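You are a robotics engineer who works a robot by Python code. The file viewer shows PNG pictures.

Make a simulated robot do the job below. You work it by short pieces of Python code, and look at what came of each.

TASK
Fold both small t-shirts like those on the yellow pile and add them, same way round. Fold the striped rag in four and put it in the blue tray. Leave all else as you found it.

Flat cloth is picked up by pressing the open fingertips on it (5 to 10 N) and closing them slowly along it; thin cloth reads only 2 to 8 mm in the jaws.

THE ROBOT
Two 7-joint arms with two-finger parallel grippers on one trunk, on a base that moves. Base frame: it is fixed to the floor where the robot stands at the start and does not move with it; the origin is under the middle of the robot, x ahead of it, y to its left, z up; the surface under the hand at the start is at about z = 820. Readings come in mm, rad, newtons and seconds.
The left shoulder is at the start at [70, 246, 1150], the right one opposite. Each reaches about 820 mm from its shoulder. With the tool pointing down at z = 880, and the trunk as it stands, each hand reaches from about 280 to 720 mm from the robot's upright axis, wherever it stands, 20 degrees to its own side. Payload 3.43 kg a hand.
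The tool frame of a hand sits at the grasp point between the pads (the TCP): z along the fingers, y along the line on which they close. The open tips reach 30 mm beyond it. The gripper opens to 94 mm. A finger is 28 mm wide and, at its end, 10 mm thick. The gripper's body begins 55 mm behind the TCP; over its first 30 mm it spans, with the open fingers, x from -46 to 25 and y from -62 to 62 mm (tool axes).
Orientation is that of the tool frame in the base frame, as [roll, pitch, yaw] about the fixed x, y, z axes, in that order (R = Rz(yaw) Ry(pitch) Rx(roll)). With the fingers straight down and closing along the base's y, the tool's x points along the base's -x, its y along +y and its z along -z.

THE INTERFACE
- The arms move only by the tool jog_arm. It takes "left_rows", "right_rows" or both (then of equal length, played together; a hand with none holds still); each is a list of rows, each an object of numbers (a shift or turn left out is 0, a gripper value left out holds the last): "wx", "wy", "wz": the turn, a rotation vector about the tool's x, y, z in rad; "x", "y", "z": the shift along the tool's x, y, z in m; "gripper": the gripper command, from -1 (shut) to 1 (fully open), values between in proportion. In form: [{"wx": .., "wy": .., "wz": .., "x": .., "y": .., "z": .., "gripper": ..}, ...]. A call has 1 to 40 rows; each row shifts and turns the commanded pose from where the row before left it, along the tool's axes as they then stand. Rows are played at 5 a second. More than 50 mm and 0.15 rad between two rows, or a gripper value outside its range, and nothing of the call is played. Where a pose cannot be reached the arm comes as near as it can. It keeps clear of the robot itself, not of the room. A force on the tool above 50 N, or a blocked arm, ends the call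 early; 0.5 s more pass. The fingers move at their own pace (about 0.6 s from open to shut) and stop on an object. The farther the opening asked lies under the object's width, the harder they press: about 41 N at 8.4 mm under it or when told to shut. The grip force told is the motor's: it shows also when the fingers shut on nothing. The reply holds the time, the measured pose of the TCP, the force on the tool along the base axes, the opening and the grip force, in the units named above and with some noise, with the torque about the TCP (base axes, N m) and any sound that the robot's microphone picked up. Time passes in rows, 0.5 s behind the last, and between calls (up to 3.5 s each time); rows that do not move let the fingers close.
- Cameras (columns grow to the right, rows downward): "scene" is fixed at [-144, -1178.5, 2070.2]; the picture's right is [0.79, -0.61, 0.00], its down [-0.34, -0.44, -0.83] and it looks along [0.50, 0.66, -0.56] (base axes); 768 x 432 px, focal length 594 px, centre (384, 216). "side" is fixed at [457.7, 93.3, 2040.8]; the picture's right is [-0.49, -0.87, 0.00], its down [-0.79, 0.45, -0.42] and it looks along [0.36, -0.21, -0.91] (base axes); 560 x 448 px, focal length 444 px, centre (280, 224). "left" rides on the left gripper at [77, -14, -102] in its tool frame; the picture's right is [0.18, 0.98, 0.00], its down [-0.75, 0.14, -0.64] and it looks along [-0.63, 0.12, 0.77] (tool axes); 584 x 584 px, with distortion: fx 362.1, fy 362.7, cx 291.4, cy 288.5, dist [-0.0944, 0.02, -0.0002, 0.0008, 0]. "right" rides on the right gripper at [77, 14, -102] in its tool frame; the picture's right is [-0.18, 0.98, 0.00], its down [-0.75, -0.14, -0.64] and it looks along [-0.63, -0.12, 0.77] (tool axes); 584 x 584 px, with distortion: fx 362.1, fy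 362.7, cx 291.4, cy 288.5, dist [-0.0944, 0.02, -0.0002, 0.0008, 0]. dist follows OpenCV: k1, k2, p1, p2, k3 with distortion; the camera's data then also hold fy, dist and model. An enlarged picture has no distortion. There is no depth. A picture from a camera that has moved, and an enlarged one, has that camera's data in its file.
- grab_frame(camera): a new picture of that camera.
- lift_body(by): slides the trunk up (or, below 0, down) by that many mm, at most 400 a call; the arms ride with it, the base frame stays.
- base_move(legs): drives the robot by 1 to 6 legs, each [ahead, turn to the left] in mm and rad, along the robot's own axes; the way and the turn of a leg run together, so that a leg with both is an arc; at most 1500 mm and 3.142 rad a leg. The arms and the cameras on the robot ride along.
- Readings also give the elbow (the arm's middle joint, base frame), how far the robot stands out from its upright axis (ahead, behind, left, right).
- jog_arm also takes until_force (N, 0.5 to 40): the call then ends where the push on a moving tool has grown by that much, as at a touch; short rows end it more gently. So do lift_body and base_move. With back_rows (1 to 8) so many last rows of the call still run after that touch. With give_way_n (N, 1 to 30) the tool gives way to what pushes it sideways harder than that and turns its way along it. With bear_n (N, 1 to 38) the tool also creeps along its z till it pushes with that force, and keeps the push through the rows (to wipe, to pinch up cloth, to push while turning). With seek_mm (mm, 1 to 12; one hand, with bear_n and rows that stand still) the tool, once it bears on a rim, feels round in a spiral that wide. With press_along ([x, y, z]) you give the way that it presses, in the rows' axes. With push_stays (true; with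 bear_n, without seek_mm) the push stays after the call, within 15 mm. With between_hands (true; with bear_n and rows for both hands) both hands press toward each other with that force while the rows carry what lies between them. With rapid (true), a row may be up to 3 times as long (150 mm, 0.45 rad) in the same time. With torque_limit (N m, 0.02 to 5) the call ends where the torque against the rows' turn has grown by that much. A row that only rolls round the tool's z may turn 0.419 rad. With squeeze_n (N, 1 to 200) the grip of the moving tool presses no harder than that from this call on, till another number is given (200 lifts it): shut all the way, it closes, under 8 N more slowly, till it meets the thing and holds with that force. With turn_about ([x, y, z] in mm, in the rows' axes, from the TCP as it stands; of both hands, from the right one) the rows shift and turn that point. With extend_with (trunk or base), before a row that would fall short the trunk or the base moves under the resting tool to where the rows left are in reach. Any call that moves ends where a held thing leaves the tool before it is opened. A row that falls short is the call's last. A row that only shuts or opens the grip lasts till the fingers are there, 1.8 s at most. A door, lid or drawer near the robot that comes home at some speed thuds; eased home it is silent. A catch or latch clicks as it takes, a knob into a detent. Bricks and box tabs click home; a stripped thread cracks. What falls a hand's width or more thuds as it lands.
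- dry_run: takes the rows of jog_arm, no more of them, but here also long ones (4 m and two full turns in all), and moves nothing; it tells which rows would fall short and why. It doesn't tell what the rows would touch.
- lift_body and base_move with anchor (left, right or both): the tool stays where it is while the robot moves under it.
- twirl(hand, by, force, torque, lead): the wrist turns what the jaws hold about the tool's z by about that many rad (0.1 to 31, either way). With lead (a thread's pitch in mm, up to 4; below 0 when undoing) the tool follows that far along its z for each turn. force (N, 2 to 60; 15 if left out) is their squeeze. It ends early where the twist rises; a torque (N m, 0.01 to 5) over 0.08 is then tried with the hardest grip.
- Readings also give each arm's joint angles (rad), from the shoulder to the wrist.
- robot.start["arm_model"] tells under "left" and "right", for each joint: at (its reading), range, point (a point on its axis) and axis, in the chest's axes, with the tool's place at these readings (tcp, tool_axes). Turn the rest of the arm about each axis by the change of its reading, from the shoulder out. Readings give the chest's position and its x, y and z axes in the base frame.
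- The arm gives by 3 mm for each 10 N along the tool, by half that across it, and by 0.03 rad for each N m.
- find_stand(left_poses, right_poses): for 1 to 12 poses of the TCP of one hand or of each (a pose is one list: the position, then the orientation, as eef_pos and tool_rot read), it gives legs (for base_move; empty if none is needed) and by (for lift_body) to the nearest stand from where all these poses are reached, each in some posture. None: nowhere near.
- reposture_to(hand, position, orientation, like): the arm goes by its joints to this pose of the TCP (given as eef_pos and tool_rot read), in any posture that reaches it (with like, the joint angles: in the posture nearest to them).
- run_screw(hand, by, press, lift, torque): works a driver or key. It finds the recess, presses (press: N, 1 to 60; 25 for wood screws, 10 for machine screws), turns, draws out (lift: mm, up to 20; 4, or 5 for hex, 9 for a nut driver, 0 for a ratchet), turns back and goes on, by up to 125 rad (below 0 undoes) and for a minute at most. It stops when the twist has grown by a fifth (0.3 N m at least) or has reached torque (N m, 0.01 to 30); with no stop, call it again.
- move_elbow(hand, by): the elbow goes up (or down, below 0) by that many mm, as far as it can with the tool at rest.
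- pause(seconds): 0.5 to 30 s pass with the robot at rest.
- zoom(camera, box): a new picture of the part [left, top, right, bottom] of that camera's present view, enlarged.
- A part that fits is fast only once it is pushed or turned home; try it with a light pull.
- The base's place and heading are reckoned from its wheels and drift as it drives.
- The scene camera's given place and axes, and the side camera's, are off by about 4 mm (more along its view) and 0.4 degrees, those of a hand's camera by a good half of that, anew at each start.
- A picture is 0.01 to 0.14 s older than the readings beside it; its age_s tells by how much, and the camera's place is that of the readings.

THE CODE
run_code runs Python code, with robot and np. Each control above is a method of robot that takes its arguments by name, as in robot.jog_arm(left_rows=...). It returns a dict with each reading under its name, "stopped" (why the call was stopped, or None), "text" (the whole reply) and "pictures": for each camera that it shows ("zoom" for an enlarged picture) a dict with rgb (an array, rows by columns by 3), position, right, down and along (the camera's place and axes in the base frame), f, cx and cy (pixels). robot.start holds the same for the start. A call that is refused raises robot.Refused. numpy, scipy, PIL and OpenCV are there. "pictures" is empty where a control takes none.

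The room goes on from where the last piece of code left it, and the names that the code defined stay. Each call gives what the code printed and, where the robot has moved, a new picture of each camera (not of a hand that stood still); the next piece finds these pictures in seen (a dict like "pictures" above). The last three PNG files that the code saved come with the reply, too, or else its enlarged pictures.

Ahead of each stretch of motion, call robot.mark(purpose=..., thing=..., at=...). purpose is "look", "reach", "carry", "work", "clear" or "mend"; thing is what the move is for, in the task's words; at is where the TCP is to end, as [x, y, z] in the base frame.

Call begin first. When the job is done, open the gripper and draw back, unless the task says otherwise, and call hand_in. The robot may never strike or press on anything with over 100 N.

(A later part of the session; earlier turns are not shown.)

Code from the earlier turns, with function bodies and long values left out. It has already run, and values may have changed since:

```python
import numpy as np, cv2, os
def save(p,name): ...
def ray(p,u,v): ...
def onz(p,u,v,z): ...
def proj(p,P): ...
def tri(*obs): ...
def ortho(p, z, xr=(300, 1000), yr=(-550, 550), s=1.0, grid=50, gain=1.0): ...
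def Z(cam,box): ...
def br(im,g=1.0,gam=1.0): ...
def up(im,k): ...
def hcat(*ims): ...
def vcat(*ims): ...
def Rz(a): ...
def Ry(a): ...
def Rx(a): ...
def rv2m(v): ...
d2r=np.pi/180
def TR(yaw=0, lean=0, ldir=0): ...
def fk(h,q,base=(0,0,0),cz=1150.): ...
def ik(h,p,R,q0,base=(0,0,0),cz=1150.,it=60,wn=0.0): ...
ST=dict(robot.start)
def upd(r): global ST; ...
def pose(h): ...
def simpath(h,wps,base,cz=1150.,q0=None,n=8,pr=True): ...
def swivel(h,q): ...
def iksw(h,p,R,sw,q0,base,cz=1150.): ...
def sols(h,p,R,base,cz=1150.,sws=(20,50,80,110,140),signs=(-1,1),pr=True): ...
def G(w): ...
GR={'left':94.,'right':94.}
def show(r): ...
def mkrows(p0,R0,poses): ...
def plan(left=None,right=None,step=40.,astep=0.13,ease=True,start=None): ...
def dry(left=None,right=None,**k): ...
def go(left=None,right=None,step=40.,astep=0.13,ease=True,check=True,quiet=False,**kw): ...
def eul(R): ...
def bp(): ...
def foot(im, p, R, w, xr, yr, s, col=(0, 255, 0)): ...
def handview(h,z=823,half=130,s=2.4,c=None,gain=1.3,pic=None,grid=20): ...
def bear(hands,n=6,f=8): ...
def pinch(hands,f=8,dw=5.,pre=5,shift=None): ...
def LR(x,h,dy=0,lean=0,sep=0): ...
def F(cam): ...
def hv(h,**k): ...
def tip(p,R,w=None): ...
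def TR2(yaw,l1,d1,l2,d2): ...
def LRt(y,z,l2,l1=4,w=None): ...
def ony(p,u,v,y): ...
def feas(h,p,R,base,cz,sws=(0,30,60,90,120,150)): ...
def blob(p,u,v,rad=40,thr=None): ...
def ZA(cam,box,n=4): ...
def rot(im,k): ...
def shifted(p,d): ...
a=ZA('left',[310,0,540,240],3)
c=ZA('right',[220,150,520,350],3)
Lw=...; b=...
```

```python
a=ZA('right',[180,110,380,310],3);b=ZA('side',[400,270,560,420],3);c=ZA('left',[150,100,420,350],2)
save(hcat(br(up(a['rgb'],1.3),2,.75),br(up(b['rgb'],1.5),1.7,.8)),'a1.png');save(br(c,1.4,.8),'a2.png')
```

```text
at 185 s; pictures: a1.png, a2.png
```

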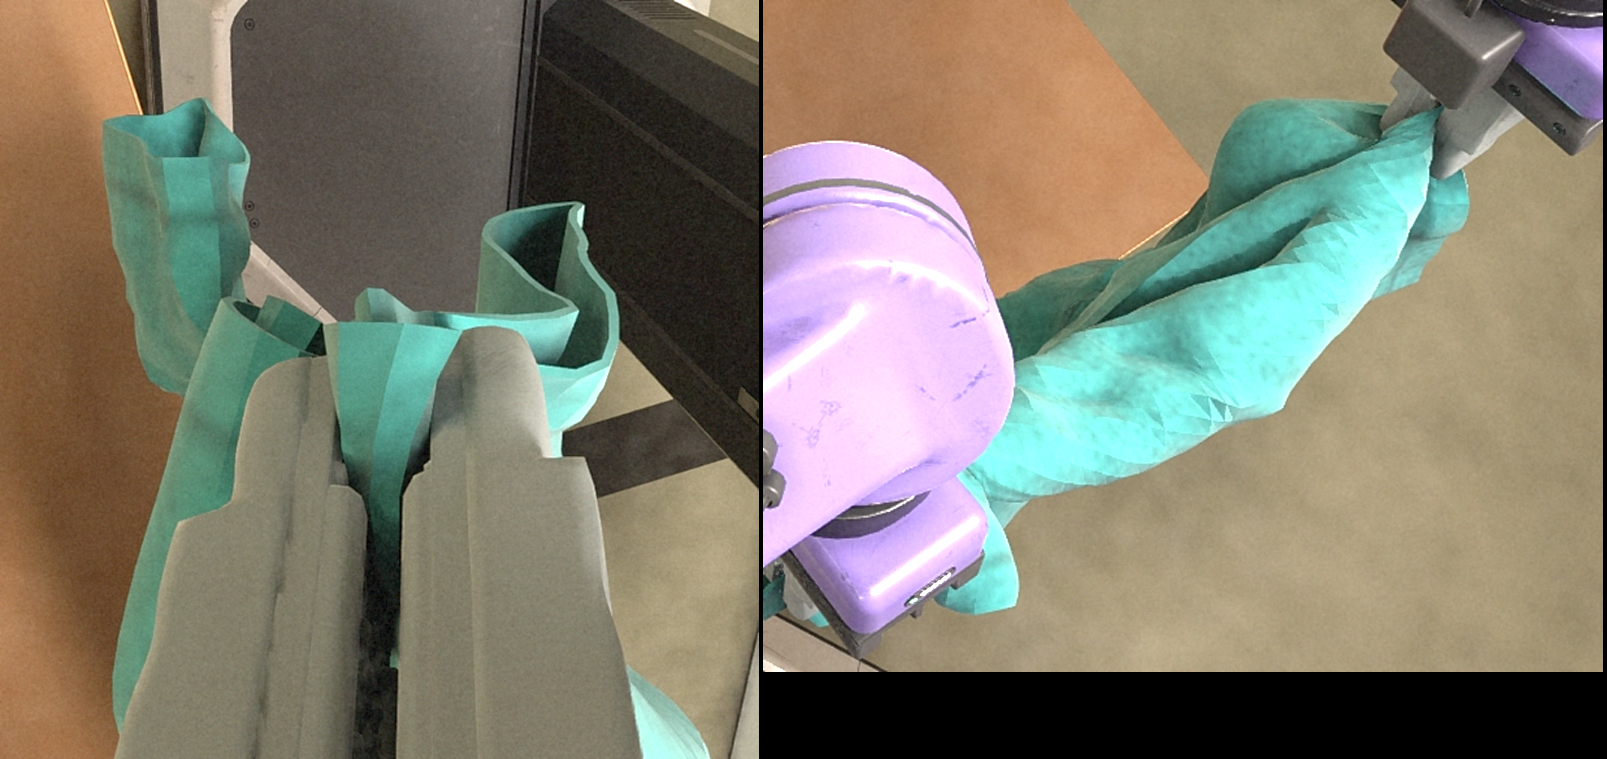

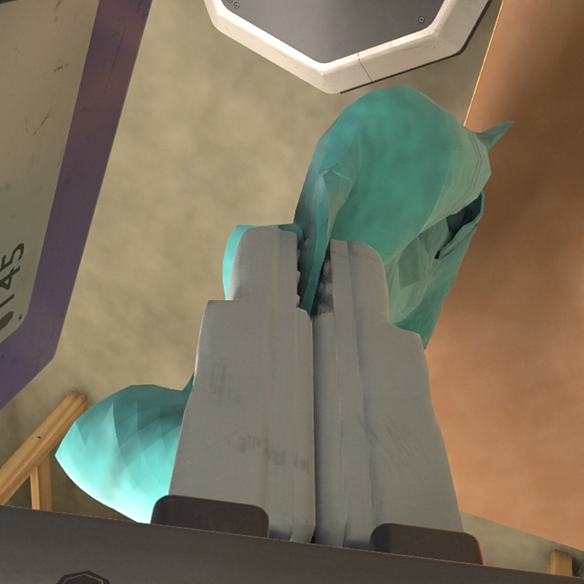

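```python
robot.mark(purpose='reach',thing='teal t-shirt, hem corner under the held sleeve',at=[520,-260,1040])
Lw=[tip((480,-110,1310),TR(-88,6,182)),tip((520,-150,1335),TR(-88)),(None,),(None,)]
Rw=[tip((480,-350,1200),TR2(92,6,182,15,92)),tip((520,-290,1070),TR(92,35,92)),tip((520,-300,1065),TR(92,38,92),70),tip((520,-385,1030),TR(92,55,92))]
simpath('right',[x[:2] for x in Rw],bp(),1259,n=4)
r=go(left=Lw,right=Rw,step=32)
r=upd(robot.pause(seconds=1.0))
b=ZA('scene',[260,180,460,380],2);a=ZA('right',[60,0,520,400],2);save(br(up(b['rgb'],1.5),1.8,.75),'a1.png');save(br(up(a['rgb'],1.4),1.8,.75),'a2.png')
```

```text
right [ 483.4 -357.6 1228.8] q [ 2.03  1.16  1.54  2.1  -0.22 -2.11 -0.08] err 0/0.00 worst 0 elbow [ 254. -611. 1322.] wrist [ 505. -406. 1411.]
right [ 520.6 -307.2 1094.6] q [ 1.58  1.21  1.53  2.15 -0.69 -1.38 -0.59] err 0/0.00 worst 0 elbow [ 256. -617. 1259.] wrist [ 524. -416. 1250.]
right [ 520.6 -318.5 1088.6] q [ 1.55  1.25  1.53  2.13 -0.65 -1.37 -0.68] err 0/0.00 worst 0 elbow [ 245. -620. 1255.] wrist [ 525. -435. 1238.]
right [ 520.9 -409.6 1047.2] q [ 1.36  1.37  1.51  1.84 -0.26 -1.47 -1.21] err 0/0.00 worst 0 elbow [ 207. -625. 1239.] wrist [ 526. -565. 1156.]
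dry(15 rows): every row is in reach
t=188.2 stop=None base=[165.4, -80.2, -0.21] cz=1259
 left p=[ 520.4 -150.3 1364.1] rpy=[-180.    0.   92.] F=[-0.1, 0.4, -0.7] w=4.6 gf=7 q=[ 2.66  0.29  1.23  1.6   0.12 -2.    0.48] elb=[436.0, 172.0, 1508.0]
 right p=[ 520.2 -410.5 1046.8] rpy=[180.  55. -88.] F=[1.0, -1.2, 0.0] w=69.7 gf=0 q=[ 1.45  1.38  1.41  1.85 -0.25 -1.46 -1.23] elb=[208.0, -626.0, 1245.0]
left joints allow a turn about the tool's z of: [4.363, -2.793]
right joints allow a turn about the tool's z of: [4.363, -1.745]
at 190 s; pictures: scene, right, left, side, a1.png, a2.png
```

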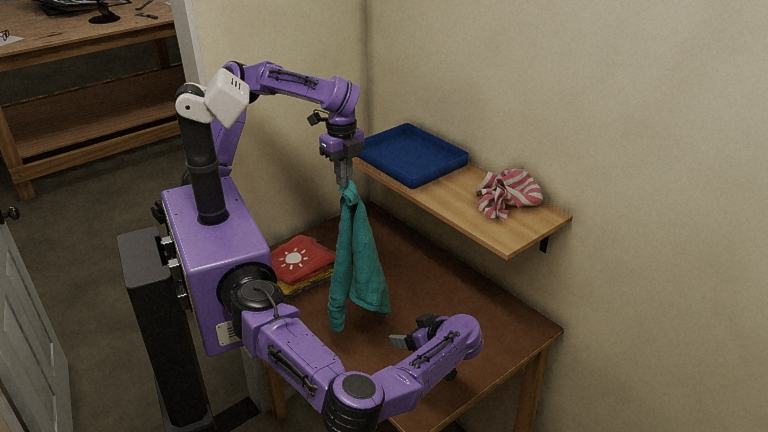

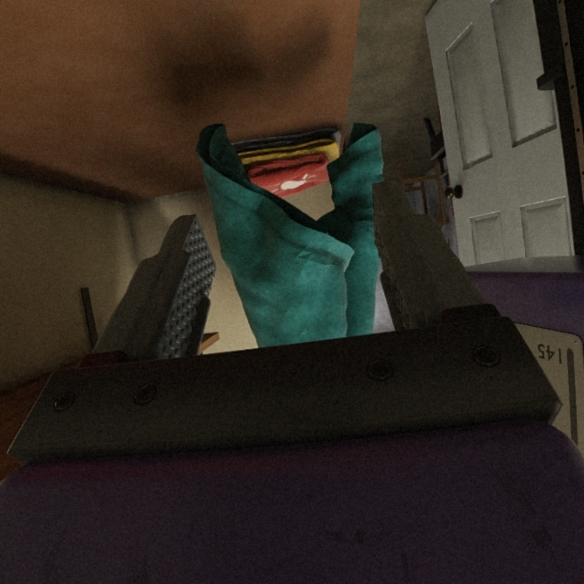

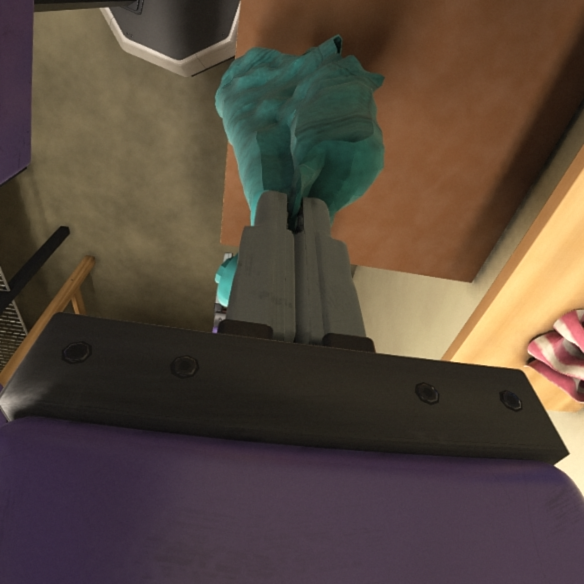

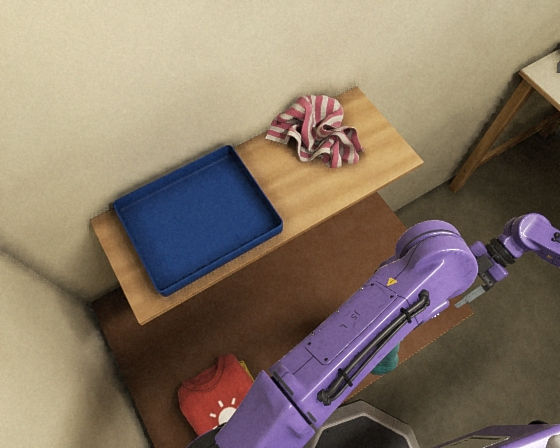

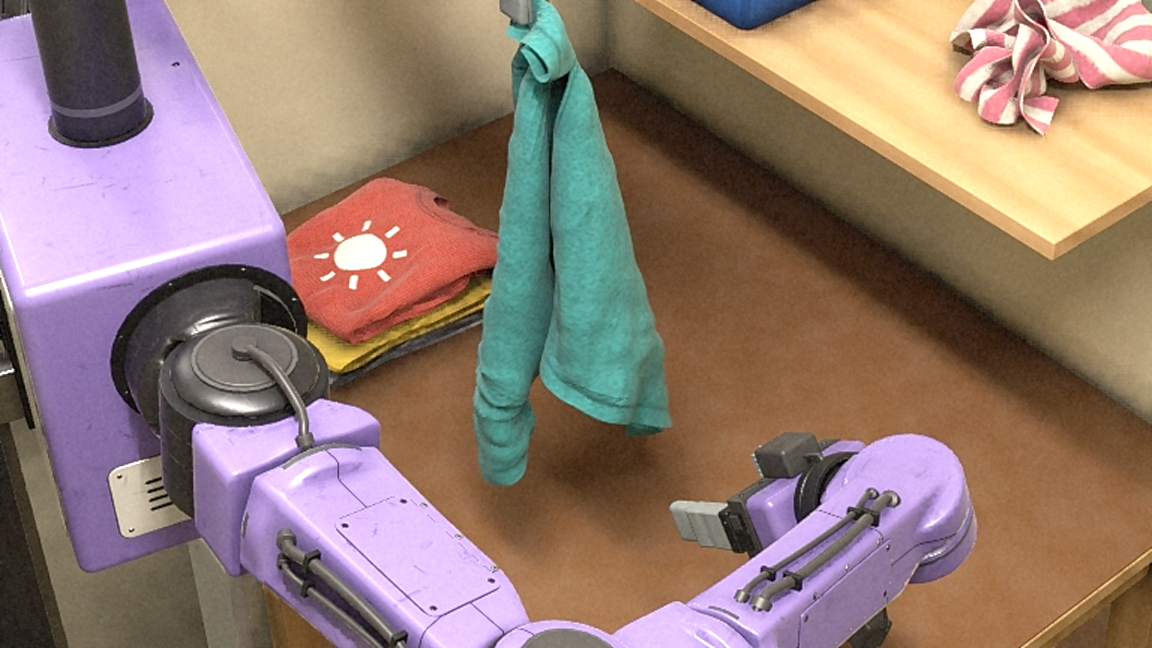

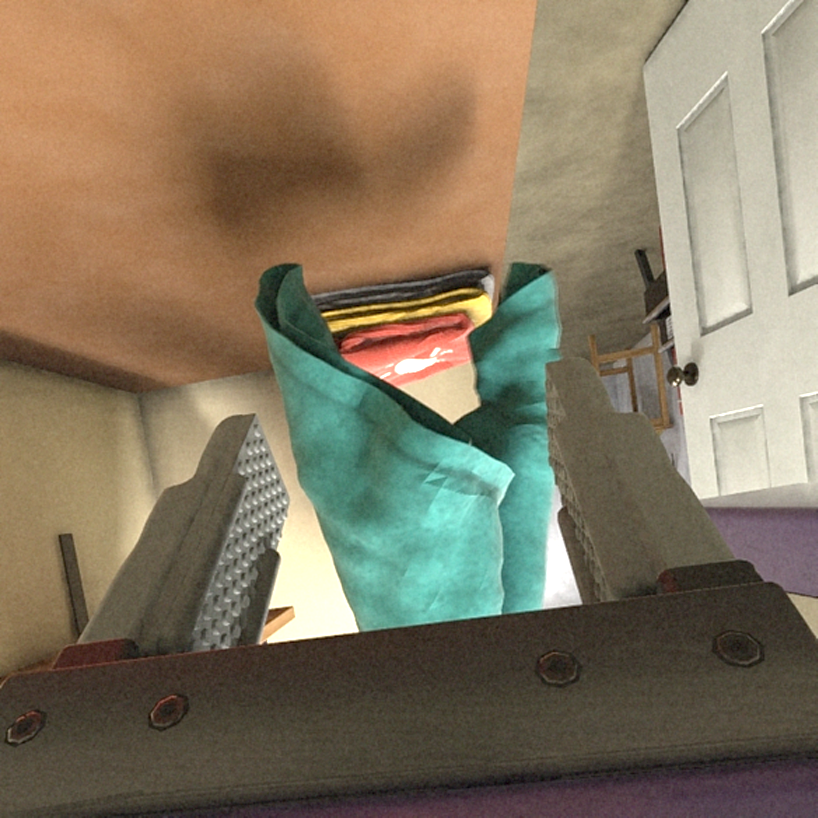

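```python
a=ZA('right',[180,110,410,350],3);b=ZA('scene',[315,250,405,340],3)
save(hcat(br(up(a['rgb'],1.4),2,.75),br(up(b['rgb'],1.4),1.9,.75)),'a1.png')
```

```text
at 192 s; pictures: a1.png
```

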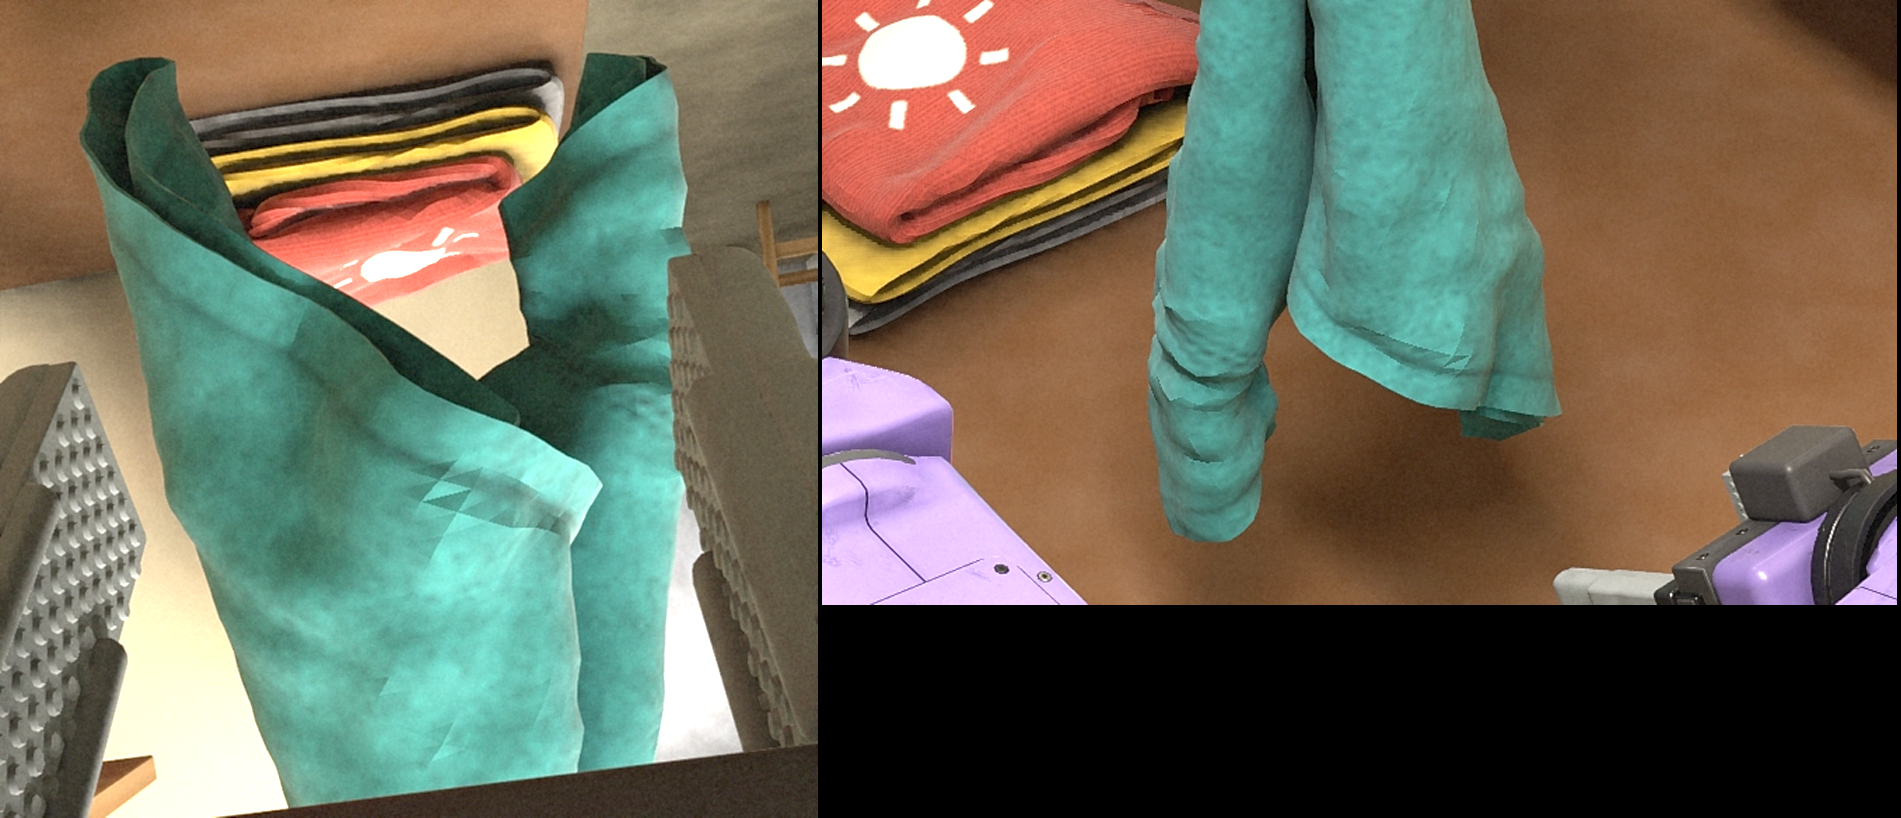

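```python
def P2(pa,pb,ka=1.4,kb=1.4,A=None,B=None): return tri((A or a,pa[0]/ka,pa[1]/ka),(B or b,pb[0]/kb,pb[1]/kb))
print('turn',P2((602,488),(468,303)))
print('artifact',P2((440,490),(636,360)),P2((440,490),(530,330)))
print('far silhouette',P2((82,135),(738,413)))
print('C2',P2((172,60),(642,435)))
print('other sleeve tip',P2((660,62),(380,540)))
print('grip tip',pose('left')[0]+30*pose('left')[1][:,2])
for y in(-220,-190,-160,-130): print(y,ony(a,602/1.4,488/1.4,y),ony(b,468/1.4,303/1.4,y),ony(b,495/1.4,205/1.4,y))
c=ZA('left',[200,20,400,230],3);d=ZA('side',[350,320,430,400],3)
save(hcat(br(up(c['rgb'],1.4),1.4,.8),br(d,1.8,.8)),'a1.png')
```

```text
turn (array([ 480.7, -217.8, 1045.7]), [4.9, 4.9])
artifact (array([ 519.5, -274.9, 1039.1]), [2.5, 2.5]) (array([ 512.6, -226.8, 1033.1]), [7.2, 7.2])
far silhouette (array([ 596.4, -237.9,  938.6]), [4.2, 4.2])
C2 (array([ 577.1, -199.9,  909.6]), [3.1, 3.1])
other sleeve tip (array([ 445.6, -205.4,  935.1]), [1.6, 1.6])
grip tip [ 520.3 -150.7 1334. ]
-220 [ 476.9 -220.  1042.8] [ 483.  -220.  1051.2] [ 497.  -220.  1092.6]
-190 [ 473.8 -190.  1042.8] [ 502.6 -190.  1019.3] [ 517. -190. 1062.]
-160 [ 470.7 -160.  1042.8] [ 522.2 -160.   987.5] [ 537.1 -160.  1031.4]
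-130 [ 467.6 -130.  1042.8] [ 541.9 -130.   955.6] [ 557.2 -130.  1000.8]
at 192 s; pictures: a1.png
```

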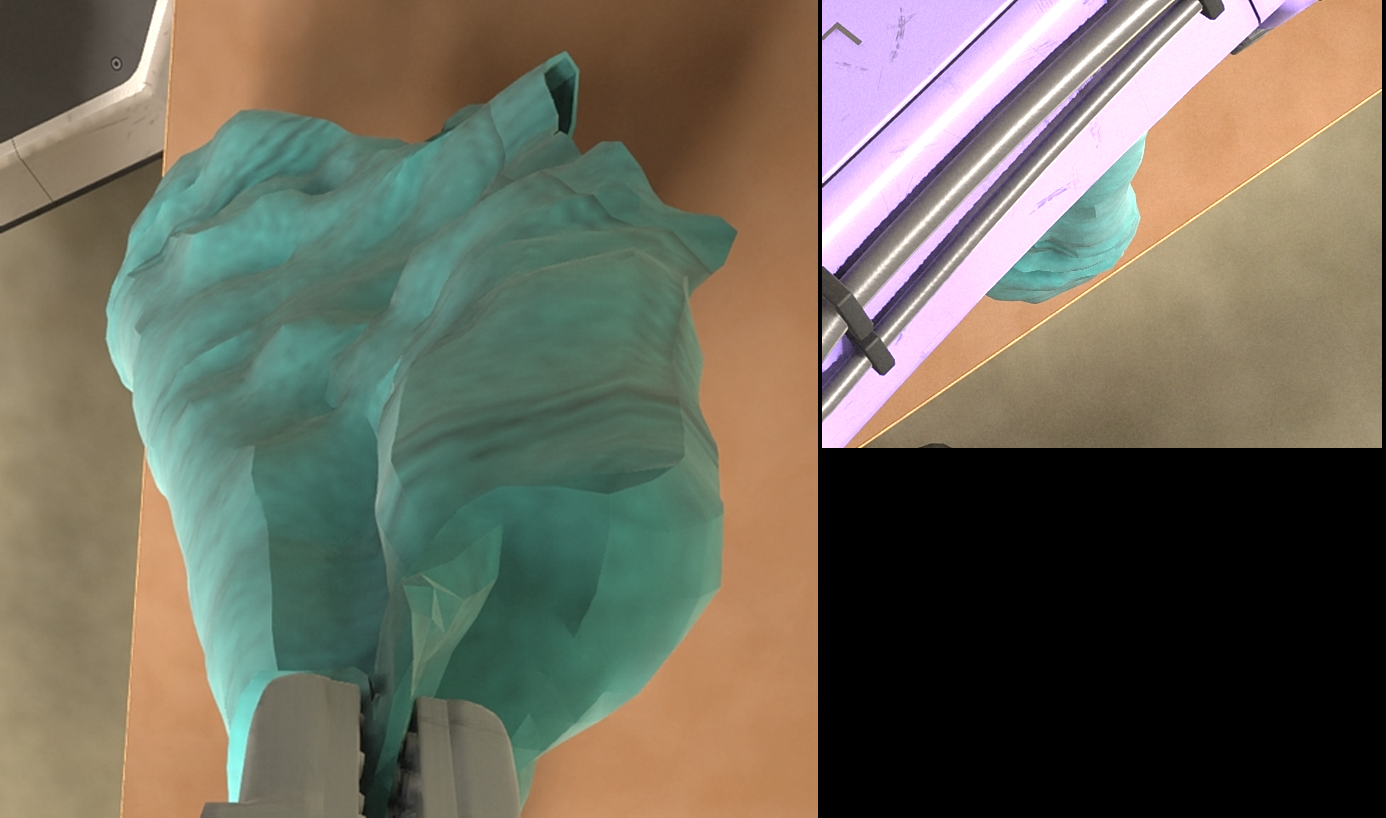

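```python
def RZX(z,x):
    z=np.array(z,float);z/=np.linalg.norm(z);x=np.array(x,float);x=x-z*(x@z);x/=np.linalg.norm(x)
    return np.column_stack([x,np.cross(z,x),z])
def dirv(h,el): return np.array([np.cos(h*d2r)*np.cos(el*d2r),np.sin(h*d2r)*np.cos(el*d2r),np.sin(el*d2r)])
G0=np.array([520.3,-150.7,0])
for rot_,el in[(0,50),(30,50),(55,50)]:
    c=G0+Rz(rot_*d2r)@(np.array([490,-237,1066.])-G0);hd=38+rot_
    for side in(1,-1):
        R=RZX(dirv(hd,el),side*dirv(hd+90,0));Rm=RZX(dirv((hd+92)/2,5),side*dirv((hd+92)/2+90,0)+[0,0,-0.6])
        W=[tip((c[0]-40,c[1]-110,1000),Rm),tip(c-R[:,2]*70,R),tip(c,R)]
        print('rot',rot_,'side',side);simpath('right',[x[:2] for x in W],bp(),1259,n=10);dry(right=W)
```

```text
rot 0 side 1
right [ 437.4 -374.1  997.4] q [ 1.07  1.54  1.15  1.99  0.63 -1.26 -1.25] err 0/0.00 worst 0 elbow [ 148. -623. 1231.] wrist [ 357. -546.  981.]
right [ 439.3 -276.6  989.4] q [ 0.61  0.89  1.27  1.76  1.54 -2.06 -1.27] err 0/0.00 worst 0 elbow [ 246. -562. 1087.] wrist [ 343. -352.  844.]
right [ 474.8 -248.9 1043. ] q [ 0.74  0.89  1.27  1.9   1.54 -1.86 -1.42] err 0/0.00 worst 0 elbow [ 267. -566. 1102.] wrist [ 379. -324.  897.]
dry(21 rows): every row is in reach
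rot 0 side -1
right [ 437.4 -374.1  997.4] q [ 2.4   1.88 -0.01  1.99  0.23 -1.22 -3.  ] err 0/0.00 worst 0 elbow [  87. -597. 1174.] wrist [ 357. -546.  981.]
right [ 439.3 -276.6  989.4] q [ 2.55  2.57 -0.04  1.86  0.07 -1.6  -3.  ] err 64/0.67 worst 64 elbow [  40. -465. 1041.] wrist [ 343. -481.  897.]
right [ 474.8 -248.9 1043. ] q [ 2.57  2.57 -0.07  2.07 -0.17 -1.27 -3.  ] err 47/0.72 worst 62 elbow [  46. -466. 1037.] wrist [ 371. -441.  956.]
dry(21 rows): right hand would fall short: row 14, 15, 16, 17, 18, 19, 20 (row 14: joint 2, 7 at its end (1 is at the shoulder); short by 11.0 mm and 0.122 rad; another posture of the arm reaches the last pose; with extend_with the robot looks for a place from which the rows are in reach)
rot 30 side 1
right [ 492.  -380.   997.4] q [ 1.14  1.29  1.24  1.71  0.57 -1.49 -0.91] err 0/0.00 worst 0 elbow [ 216. -620. 1206.] wrist [ 459. -566.  981.]
right [ 513.1 -300.2  989.4] q [ 0.73  0.8   1.4   1.44  1.36 -2.09 -0.55] err 0/0.00 worst 0 elbow [ 285. -550. 1091.] wrist [ 467. -413.  844.]
right [ 530.  -258.5 1043. ] q [ 0.85  0.81  1.37  1.63  1.31 -1.85 -0.73] err 0/0.00 worst 0 elbow [ 300. -556. 1110.] wrist [ 484. -372.  897.]
dry(20 rows): every row is in reach
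rot 30 side -1
right [ 492.  -380.   997.4] q [ 1.    1.3   1.4   1.71  0.52 -1.49 -2.94] err 0/0.00 worst 0 elbow [ 209. -619. 1199.] wrist [ 459. -566.  981.]
right [ 513.1 -300.2  989.4] q [ 0.    0.45  2.57  1.35  0.49 -1.98 -3.  ] err 26/0.23 worst 26 elbow [ 185. -450.  992.] wrist [ 471. -397.  824.]
right [ 530.  -258.5 1043. ] q [-0.03  0.38  2.57  1.57  0.26 -1.7  -3.  ] err 49/0.35 worst 49 elbow [ 178. -431.  984.] wrist [ 481. -335.  877.]
dry(20 rows): right hand would fall short: row 14, 15, 16, 17, 18, 20 (row 14: joint 3, 7 at its end (1 is at the shoulder); short by 8.0 mm and 0.105 rad; another posture of the arm reaches the last pose; with extend_with the robot looks for a place from which the rows are in reach)
rot 55 side 1
right [ 534.9 -364.9  997.4] q [ 1.18  1.05  1.27  1.46  0.59 -1.73 -0.68] err 0/0.00 worst 0 elbow [ 282. -599. 1187.] wrist [ 543. -554.  981.]
right [ 577.  -289.2  989.4] q [ 0.8   0.49  1.53  0.95  1.43 -2.45  0.23] err 0/0.00 worst 0 elbow [ 346. -484. 1070.] wrist [ 583. -411.  844.]
right [ 574.6 -244.3 1043. ] q [ 0.93  0.58  1.41  1.26  1.31 -2.12 -0.1 ] err 0/0.00 worst 0 elbow [ 355. -508. 1101.] wrist [ 581. -366.  897.]
dry(20 rows): every row is in reach
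rot 55 side -1
right [ 534.9 -364.9  997.4] q [ 1.    1.07  1.52  1.46  0.48 -1.72 -2.67] err 0/0.00 worst 0 elbow [ 268. -598. 1168.] wrist [ 543. -554.  981.]
right [ 577.  -289.2  989.4] q [ 0.65  0.48  1.83  0.95  1.17 -2.37 -2.86] err 0/0.00 worst 0 elbow [ 326. -477. 1049.] wrist [ 583. -411.  844.]
right [ 574.6 -244.3 1043. ] q [ 0.48  0.49  2.15  1.26  0.71 -1.96 -3.  ] err 0/0.00 worst 0 elbow [ 293. -476. 1030.] wrist [ 581. -366.  897.]
dry(20 rows): every row is in reach
at 192 s; pictures: scene, side
```

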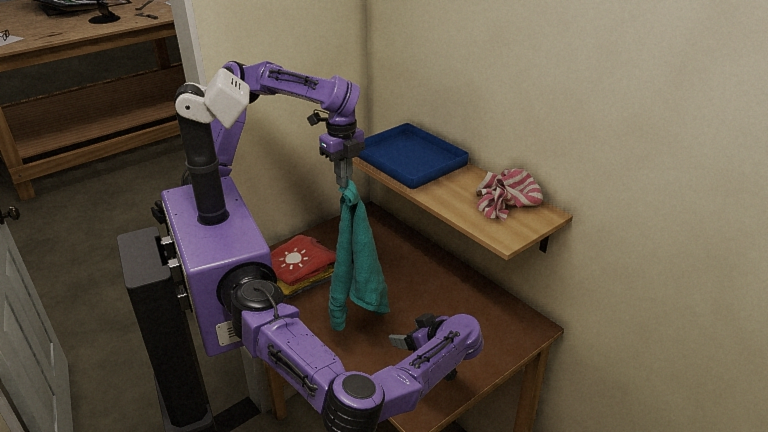

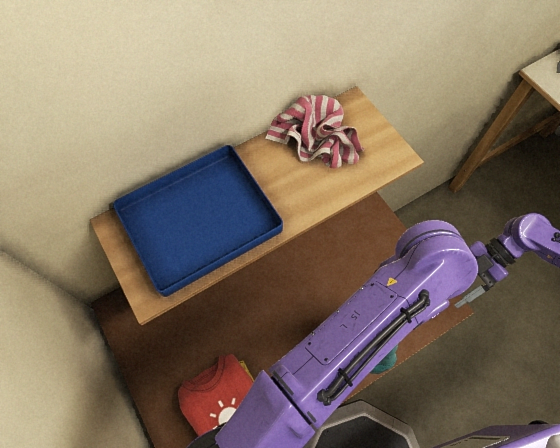

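```python
cC=np.array([490,-237,1066.]);RC=RZX(dirv(38,50),dirv(128,0));Rm=RZX(dirv(65,5),dirv(155,0)+[0,0,-0.6])
robot.mark(purpose='reach',thing='teal t-shirt, hem corner under the held sleeve',at=[475,-249,1043])
aa,bb=a,b
r=go(right=[tip((445,-345,1005),Rm,64),tip(cC-RC[:,2]*70,RC,60)],step=40,astep=0.14)
a=ZA('right',[100,30,500,400],3);b=ZA('scene',[315,250,405,340],2)
im=br(up(a['rgb'],1.4),2,.75)
for P in[(478,-222,1045),cC]:
    u,v=proj(a,np.array(P,float))*1.4;cv2.circle(im,(int(u),int(v)),6,(255,0,0),2)
save(hcat(im,br(up(b['rgb'],1.2),1.9,.75)),'a1.png')
```

```text
dry(18 rows): every row is in reach
t=196.3 stop=None base=[165.4, -80.2, -0.21] cz=1260
 left p=[ 520.3 -150.6 1364.1] rpy=[-180.    0.   92.] F=[0.0, 0.0, -1.5] w=4.6 gf=8 q=[ 2.66  0.29  1.23  1.6   0.11 -2.    0.48] elb=[436.0, 172.0, 1508.0]
 right p=[ 438.6 -276.   989.6] rpy=[ 40.   0. 128.] F=[4.5, -4.3, 1.0] w=58.7 gf=0 q=[ 0.58  0.9   1.3   1.76  1.52 -2.05 -1.28] elb=[244.0, -562.0, 1086.0]
right joints allow a turn about the tool's z of: [4.189, -1.745]
at 196 s; pictures: scene, right, side, a1.png
```

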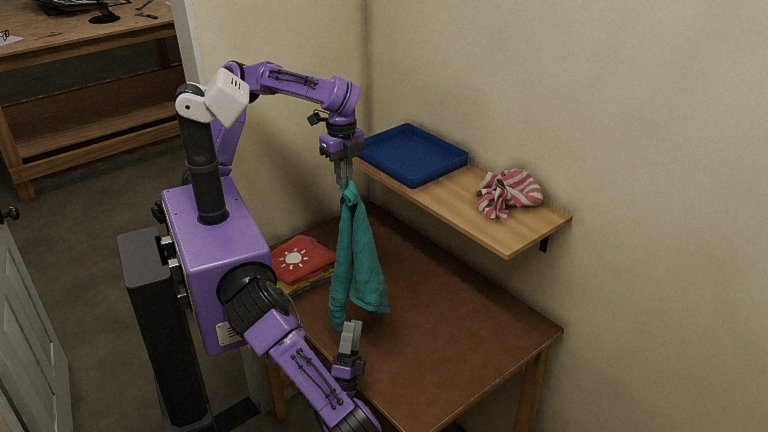

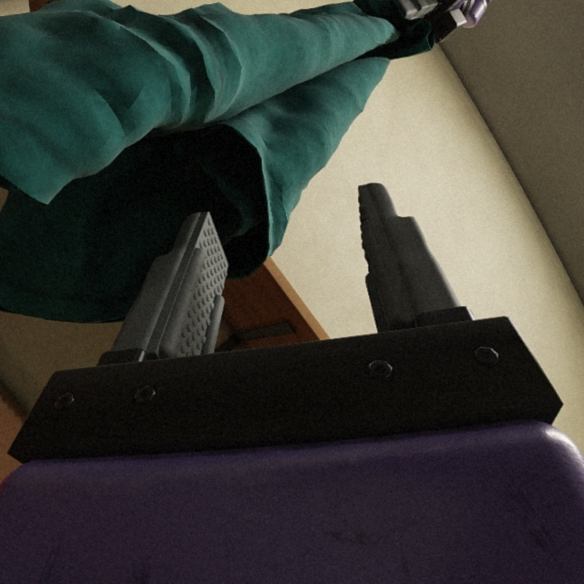

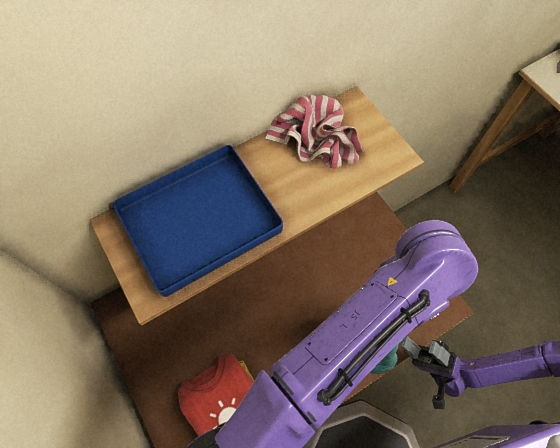

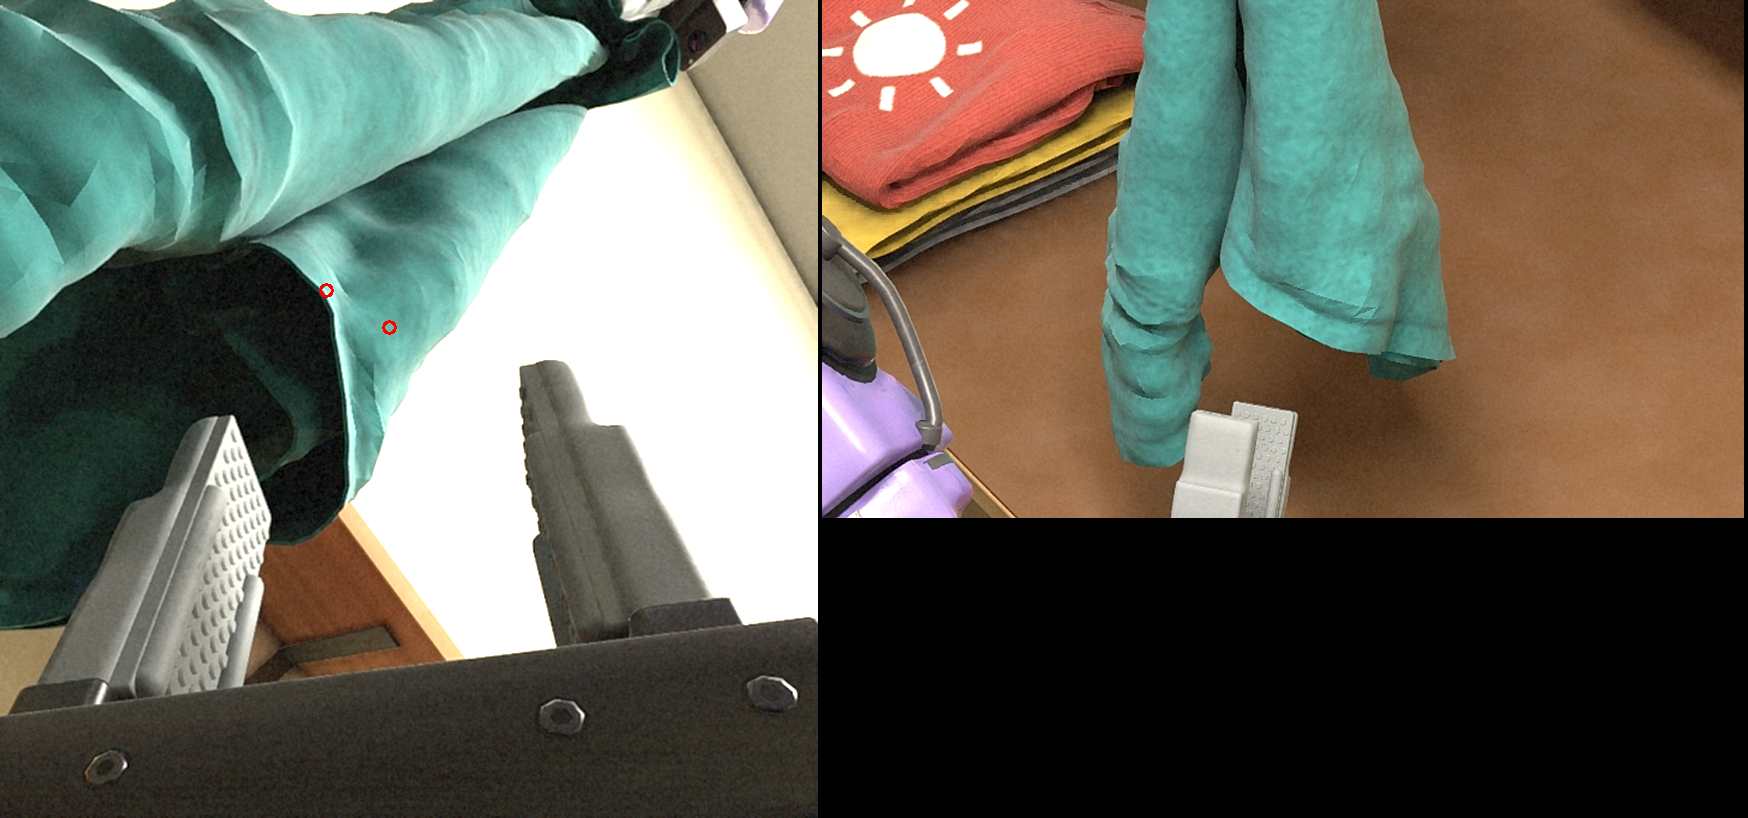

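```python
a=ZA('right',[60,100,300,340],12)
im=a['rgb'].astype(np.float32);im=cv2.GaussianBlur(im,(0,0),1.0)
im=np.clip(255*(np.clip(im-np.percentile(im,0.5),0,None)/70.)**0.6,0,255).astype(np.uint8)
save(up(im,1.7),'a1.png')
```

```text
at 196 s; pictures: a1.png
```

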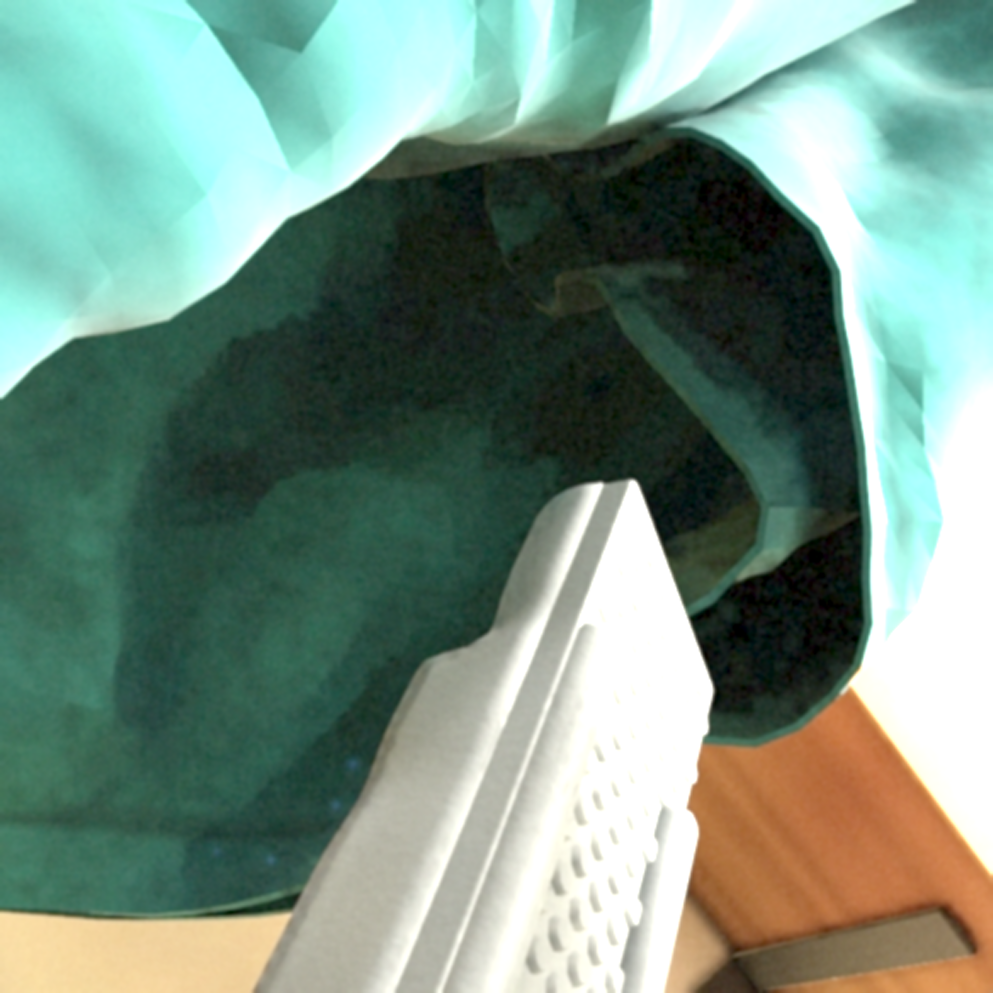

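```python
p,R=pose('right');T=p+30*R[:,2]
def tf(P): return (R.T@(np.array(P)-T)).round()
for n,(u,v) in dict(turn=(835,265),outer2=(862,480),outer3=(865,650),outer0=(690,128),inner1=(600,285),inner2=(765,505),inner3=(690,612),corner=(490,190),corner2=(548,305)).items():
    print(n,[ (z,onz(a,u/1.7,v/1.7,z)[:2].round(),tf(onz(a,u/1.7,v/1.7,z))) for z in(1035,1050,1065)])
print(R)
print('inner edge seen before',tri((aa,518/1.4,415/1.4),(a,600/1.7,285/1.7)),tri((aa,518/1.4,415/1.4),(a,765/1.7,505/1.7)),tri((aa,518/1.4,415/1.4),(a,680/1.7,390/1.7)))
print('outer',tri((aa,602/1.4,488/1.4),(a,835/1.7,265/1.7)),tri((aa,510/1.4,425/1.4),(a,862/1.7,480/1.7)),tri((aa,420/1.4,400/1.4),(a,865/1.7,650/1.7)))
```

```text
turn [(1035, array([ 469., -229.]), array([ 18., -11.,  39.])), (1050, array([ 487., -225.]), array([ 11., -15.,  61.])), (1065, array([ 506., -220.]), array([  3., -18.,  84.]))]
outer2 [(1035, array([ 492., -250.]), array([-12., -15.,  42.])), (1050, array([ 513., -248.]), array([-24., -19.,  65.])), (1065, array([ 534., -247.]), array([-35., -23.,  88.]))]
outer3 [(1035, array([ 519., -269.]), array([-44., -22.,  48.])), (1050, array([ 544., -270.]), array([-60., -27.,  72.])), (1065, array([ 568., -271.]), array([-75., -32.,  96.]))]
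outer0 [(1035, array([ 476., -205.]), array([ 34., -27.,  52.])), (1050, array([ 495., -197.]), array([ 28., -32.,  76.])), (1065, array([ 514., -189.]), array([ 23., -38., 100.]))]
inner1 [(1035, array([ 515., -204.]), array([ 11., -51.,  72.])), (1050, array([ 539., -196.]), array([  2., -59.,  99.])), (1065, array([ 564., -188.]), array([ -7., -68., 126.]))]
inner2 [(1035, array([ 516., -243.]), array([-21., -33.,  57.])), (1050, array([ 540., -240.]), array([-34., -39.,  82.])), (1065, array([ 565., -238.]), array([-47., -46., 107.]))]
inner3 [(1035, array([ 558., -246.]), array([-49., -57.,  77.])), (1050, array([ 588., -244.]), array([-66., -67., 105.])), (1065, array([ 618., -242.]), array([-83., -76., 133.]))]
corner [(1035, array([ 523., -181.]), array([ 23., -66.,  85.])), (1050, array([ 549., -171.]), array([ 16., -77., 114.])), (1065, array([ 574., -160.]), array([  9., -88., 142.]))]
corner2 [(1035, array([ 531., -198.]), array([  6., -63.,  83.])), (1050, array([ 557., -189.]), array([ -3., -74., 111.])), (1065, array([ 583., -180.]), array([-13., -84., 139.]))]
[[-0.6 -0.6  0.5]
 [ 0.8 -0.5  0.4]
 [ 0.   0.6  0.8]]
inner edge seen before (array([ 494.7, -210.4, 1021. ]), [1.2, 1.2]) (array([ 496.7, -245. , 1022.6]), [0.4, 0.4]) (array([ 495.6, -226.7, 1021.8]), [0.9, 0.9])
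outer (array([ 477.9, -227. , 1042.6]), [0.3, 0.3]) (array([ 495.7, -250.3, 1029.9]), [6.3, 6.3]) (array([ 515. , -269.9, 1023.9]), [7.6, 7.6])
at 196 s; pictures: none, as the robot has not moved
```

```python
t1=T+R@np.array([4,-22,25.]);t2=T+R@np.array([4,-22,90.])
r=go(right=[tip(t1,RC,84),tip(t2,RC)],step=20,quiet=True)
a1=ZA('right',[100,60,500,360],4)
r=upd(robot.jog_arm(right_rows=[{'gripper':G(50),'z':0.002},{'gripper':G(20),'z':0.002},{'gripper':-1},{'z':0.0}]));GR['right']=0.;show(r)
a2=ZA('right',[100,60,500,360],4)
save(hcat(br(a1,3,.6),br(a2,3,.6)),'a1.png')
```

```text
dry(6 rows): every row is in reach
t=204.2 stop=None base=[165.4, -80.2, -0.21] cz=1260
 left p=[ 520.4 -150.4 1364. ] rpy=[-180.    0.   92.] F=[-0.2, 0.0, -0.7] w=4.6 gf=8 q=[ 2.66  0.29  1.23  1.6   0.11 -2.    0.48] elb=[436.0, 172.0, 1508.0]
 right p=[ 497.8 -225.2 1047.5] rpy=[ 40.  -0. 129.] F=[4.2, -3.5, 1.0] w=7.2 gf=13 q=[ 0.74  0.81  1.32  1.87  1.53 -1.79 -1.46] elb=[285.1, -552.0, 1092.0]
right joints allow a turn about the tool's z of: [4.363, -1.571]
at 204 s; pictures: scene, right, side, a1.png
```

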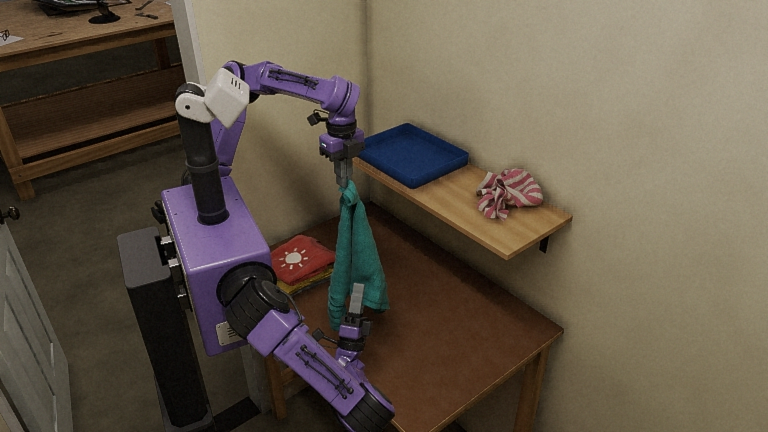

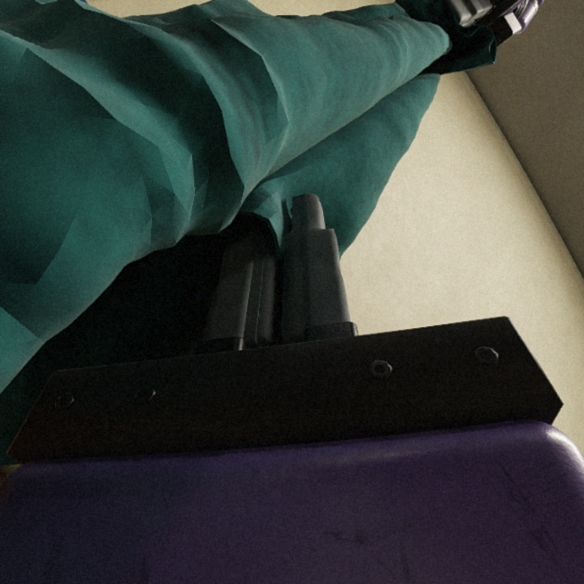

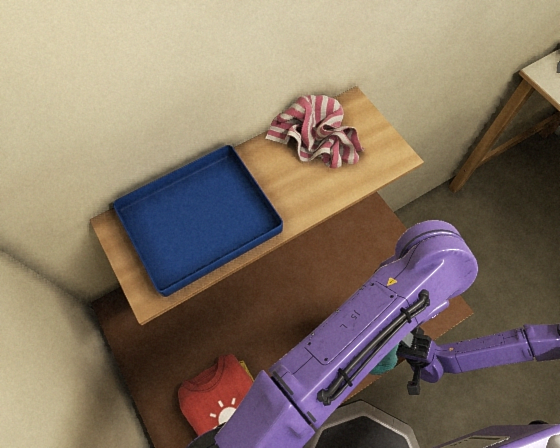

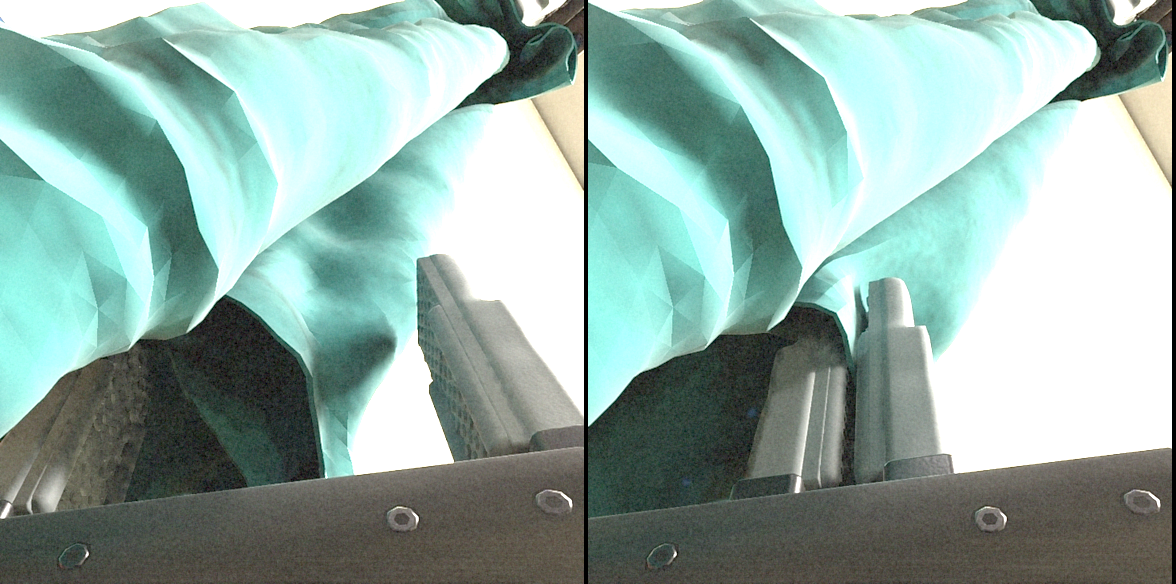

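```python
robot.mark(purpose='work',thing='teal t-shirt: spread it between sleeve and hem corner',at=[425,-345,1235])
Lw=[tip((505,-125,1325),TR(-88,3,182)),tip((465,-85,1300),TR(-88,8,182)),tip((415,-50,1275),TR(-88,15,182))]
R1=RZX(dirv(75,40),[-0.85,0.1,0.45]);R2=RZX(dirv(90,22),[-0.45,-0.3,0.85]);R3=RZX(dirv(92,5),[0,0,1])
Rw=[tip((505,-262,1100),R1),tip((472,-305,1160),R2),tip((424,-318,1230),R3)]
print([np.linalg.norm((l[0]+30*l[1][:,2])-(q[0]+30*q[1][:,2])).round() for l,q in zip(Lw,Rw)])
simpath('left',[x[:2] for x in Lw],bp(),1259,n=4);simpath('right',[x[:2] for x in Rw],bp(),1259,n=6)
if dry(left=Lw,right=Rw,step=30):
    r=go(left=Lw,right=Rw,step=30,check=False)
    b=ZA('scene',[230,170,470,410],2);save(br(up(b['rgb'],1.5),1.8,.75),'a1.png')
```

```text
[np.float64(263.0), np.float64(261.0), np.float64(272.0)]
left [ 506.6 -124.9 1355. ] q [ 2.67  0.38  1.22  1.7   0.14 -1.99  0.49] err 0/0.00 worst 0 elbow [ 434.  198. 1504.] wrist [ 517. -125. 1545.]
left [ 469.2  -84.9 1329.7] q [ 2.7   0.54  1.22  1.93  0.18 -1.94  0.52] err 0/0.00 worst 0 elbow [ 429.  244. 1492.] wrist [ 496.  -84. 1518.]
left [ 422.8  -49.7 1304. ] q [ 2.72  0.69  1.22  2.14  0.24 -1.89  0.54] err 0/0.00 worst 0 elbow [ 424.  284. 1474.] wrist [ 472.  -48. 1488.]
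right [ 499.1 -284.2 1080.7] q [ 1.11  1.06  1.17  1.87  1.18 -1.7  -0.22] err 0/0.00 worst 0 elbow [ 273. -599. 1175.] wrist [ 461. -425.  959.]
right [ 472.  -332.8 1148.8] q [ 1.5   1.38  1.09  2.02  0.79 -1.61  0.93] err 0/0.00 worst 0 elbow [ 202. -625. 1240.] wrist [ 472. -509. 1078.]
right [ 425.  -347.9 1227.4] q [ 1.73  1.72  1.26  2.25  0.46 -1.53  1.89] err 0/0.00 worst 0 elbow [ 108. -617. 1248.] wrist [ 432. -537. 1211.]
dry(20 rows): every row is in reach
t=208.8 stop=None base=[165.4, -80.2, -0.21] cz=1260
 left p=[ 422.8  -50.4 1304.7] rpy=[-165.   -0.   92.] F=[-0.3, 0.4, -0.2] w=4.6 gf=7 q=[ 2.66  0.71  1.29  2.15  0.23 -1.91  0.6 ] elb=[436.0, 285.0, 1467.0]
 right p=[ 424.6 -347.2 1226.8] rpy=[  1. -85. -90.] F=[3.1, -2.6, 0.1] w=7.2 gf=13 q=[ 1.72  1.74  1.27  2.27  0.45 -1.52  1.88] elb=[106.0, -617.0, 1248.0]
left joints allow a turn about the tool's z of: [4.887, -2.618]
right joints allow a turn about the tool's z of: [1.047, -5.585]
at 209 s; pictures: scene, right, left, side, a1.png
```

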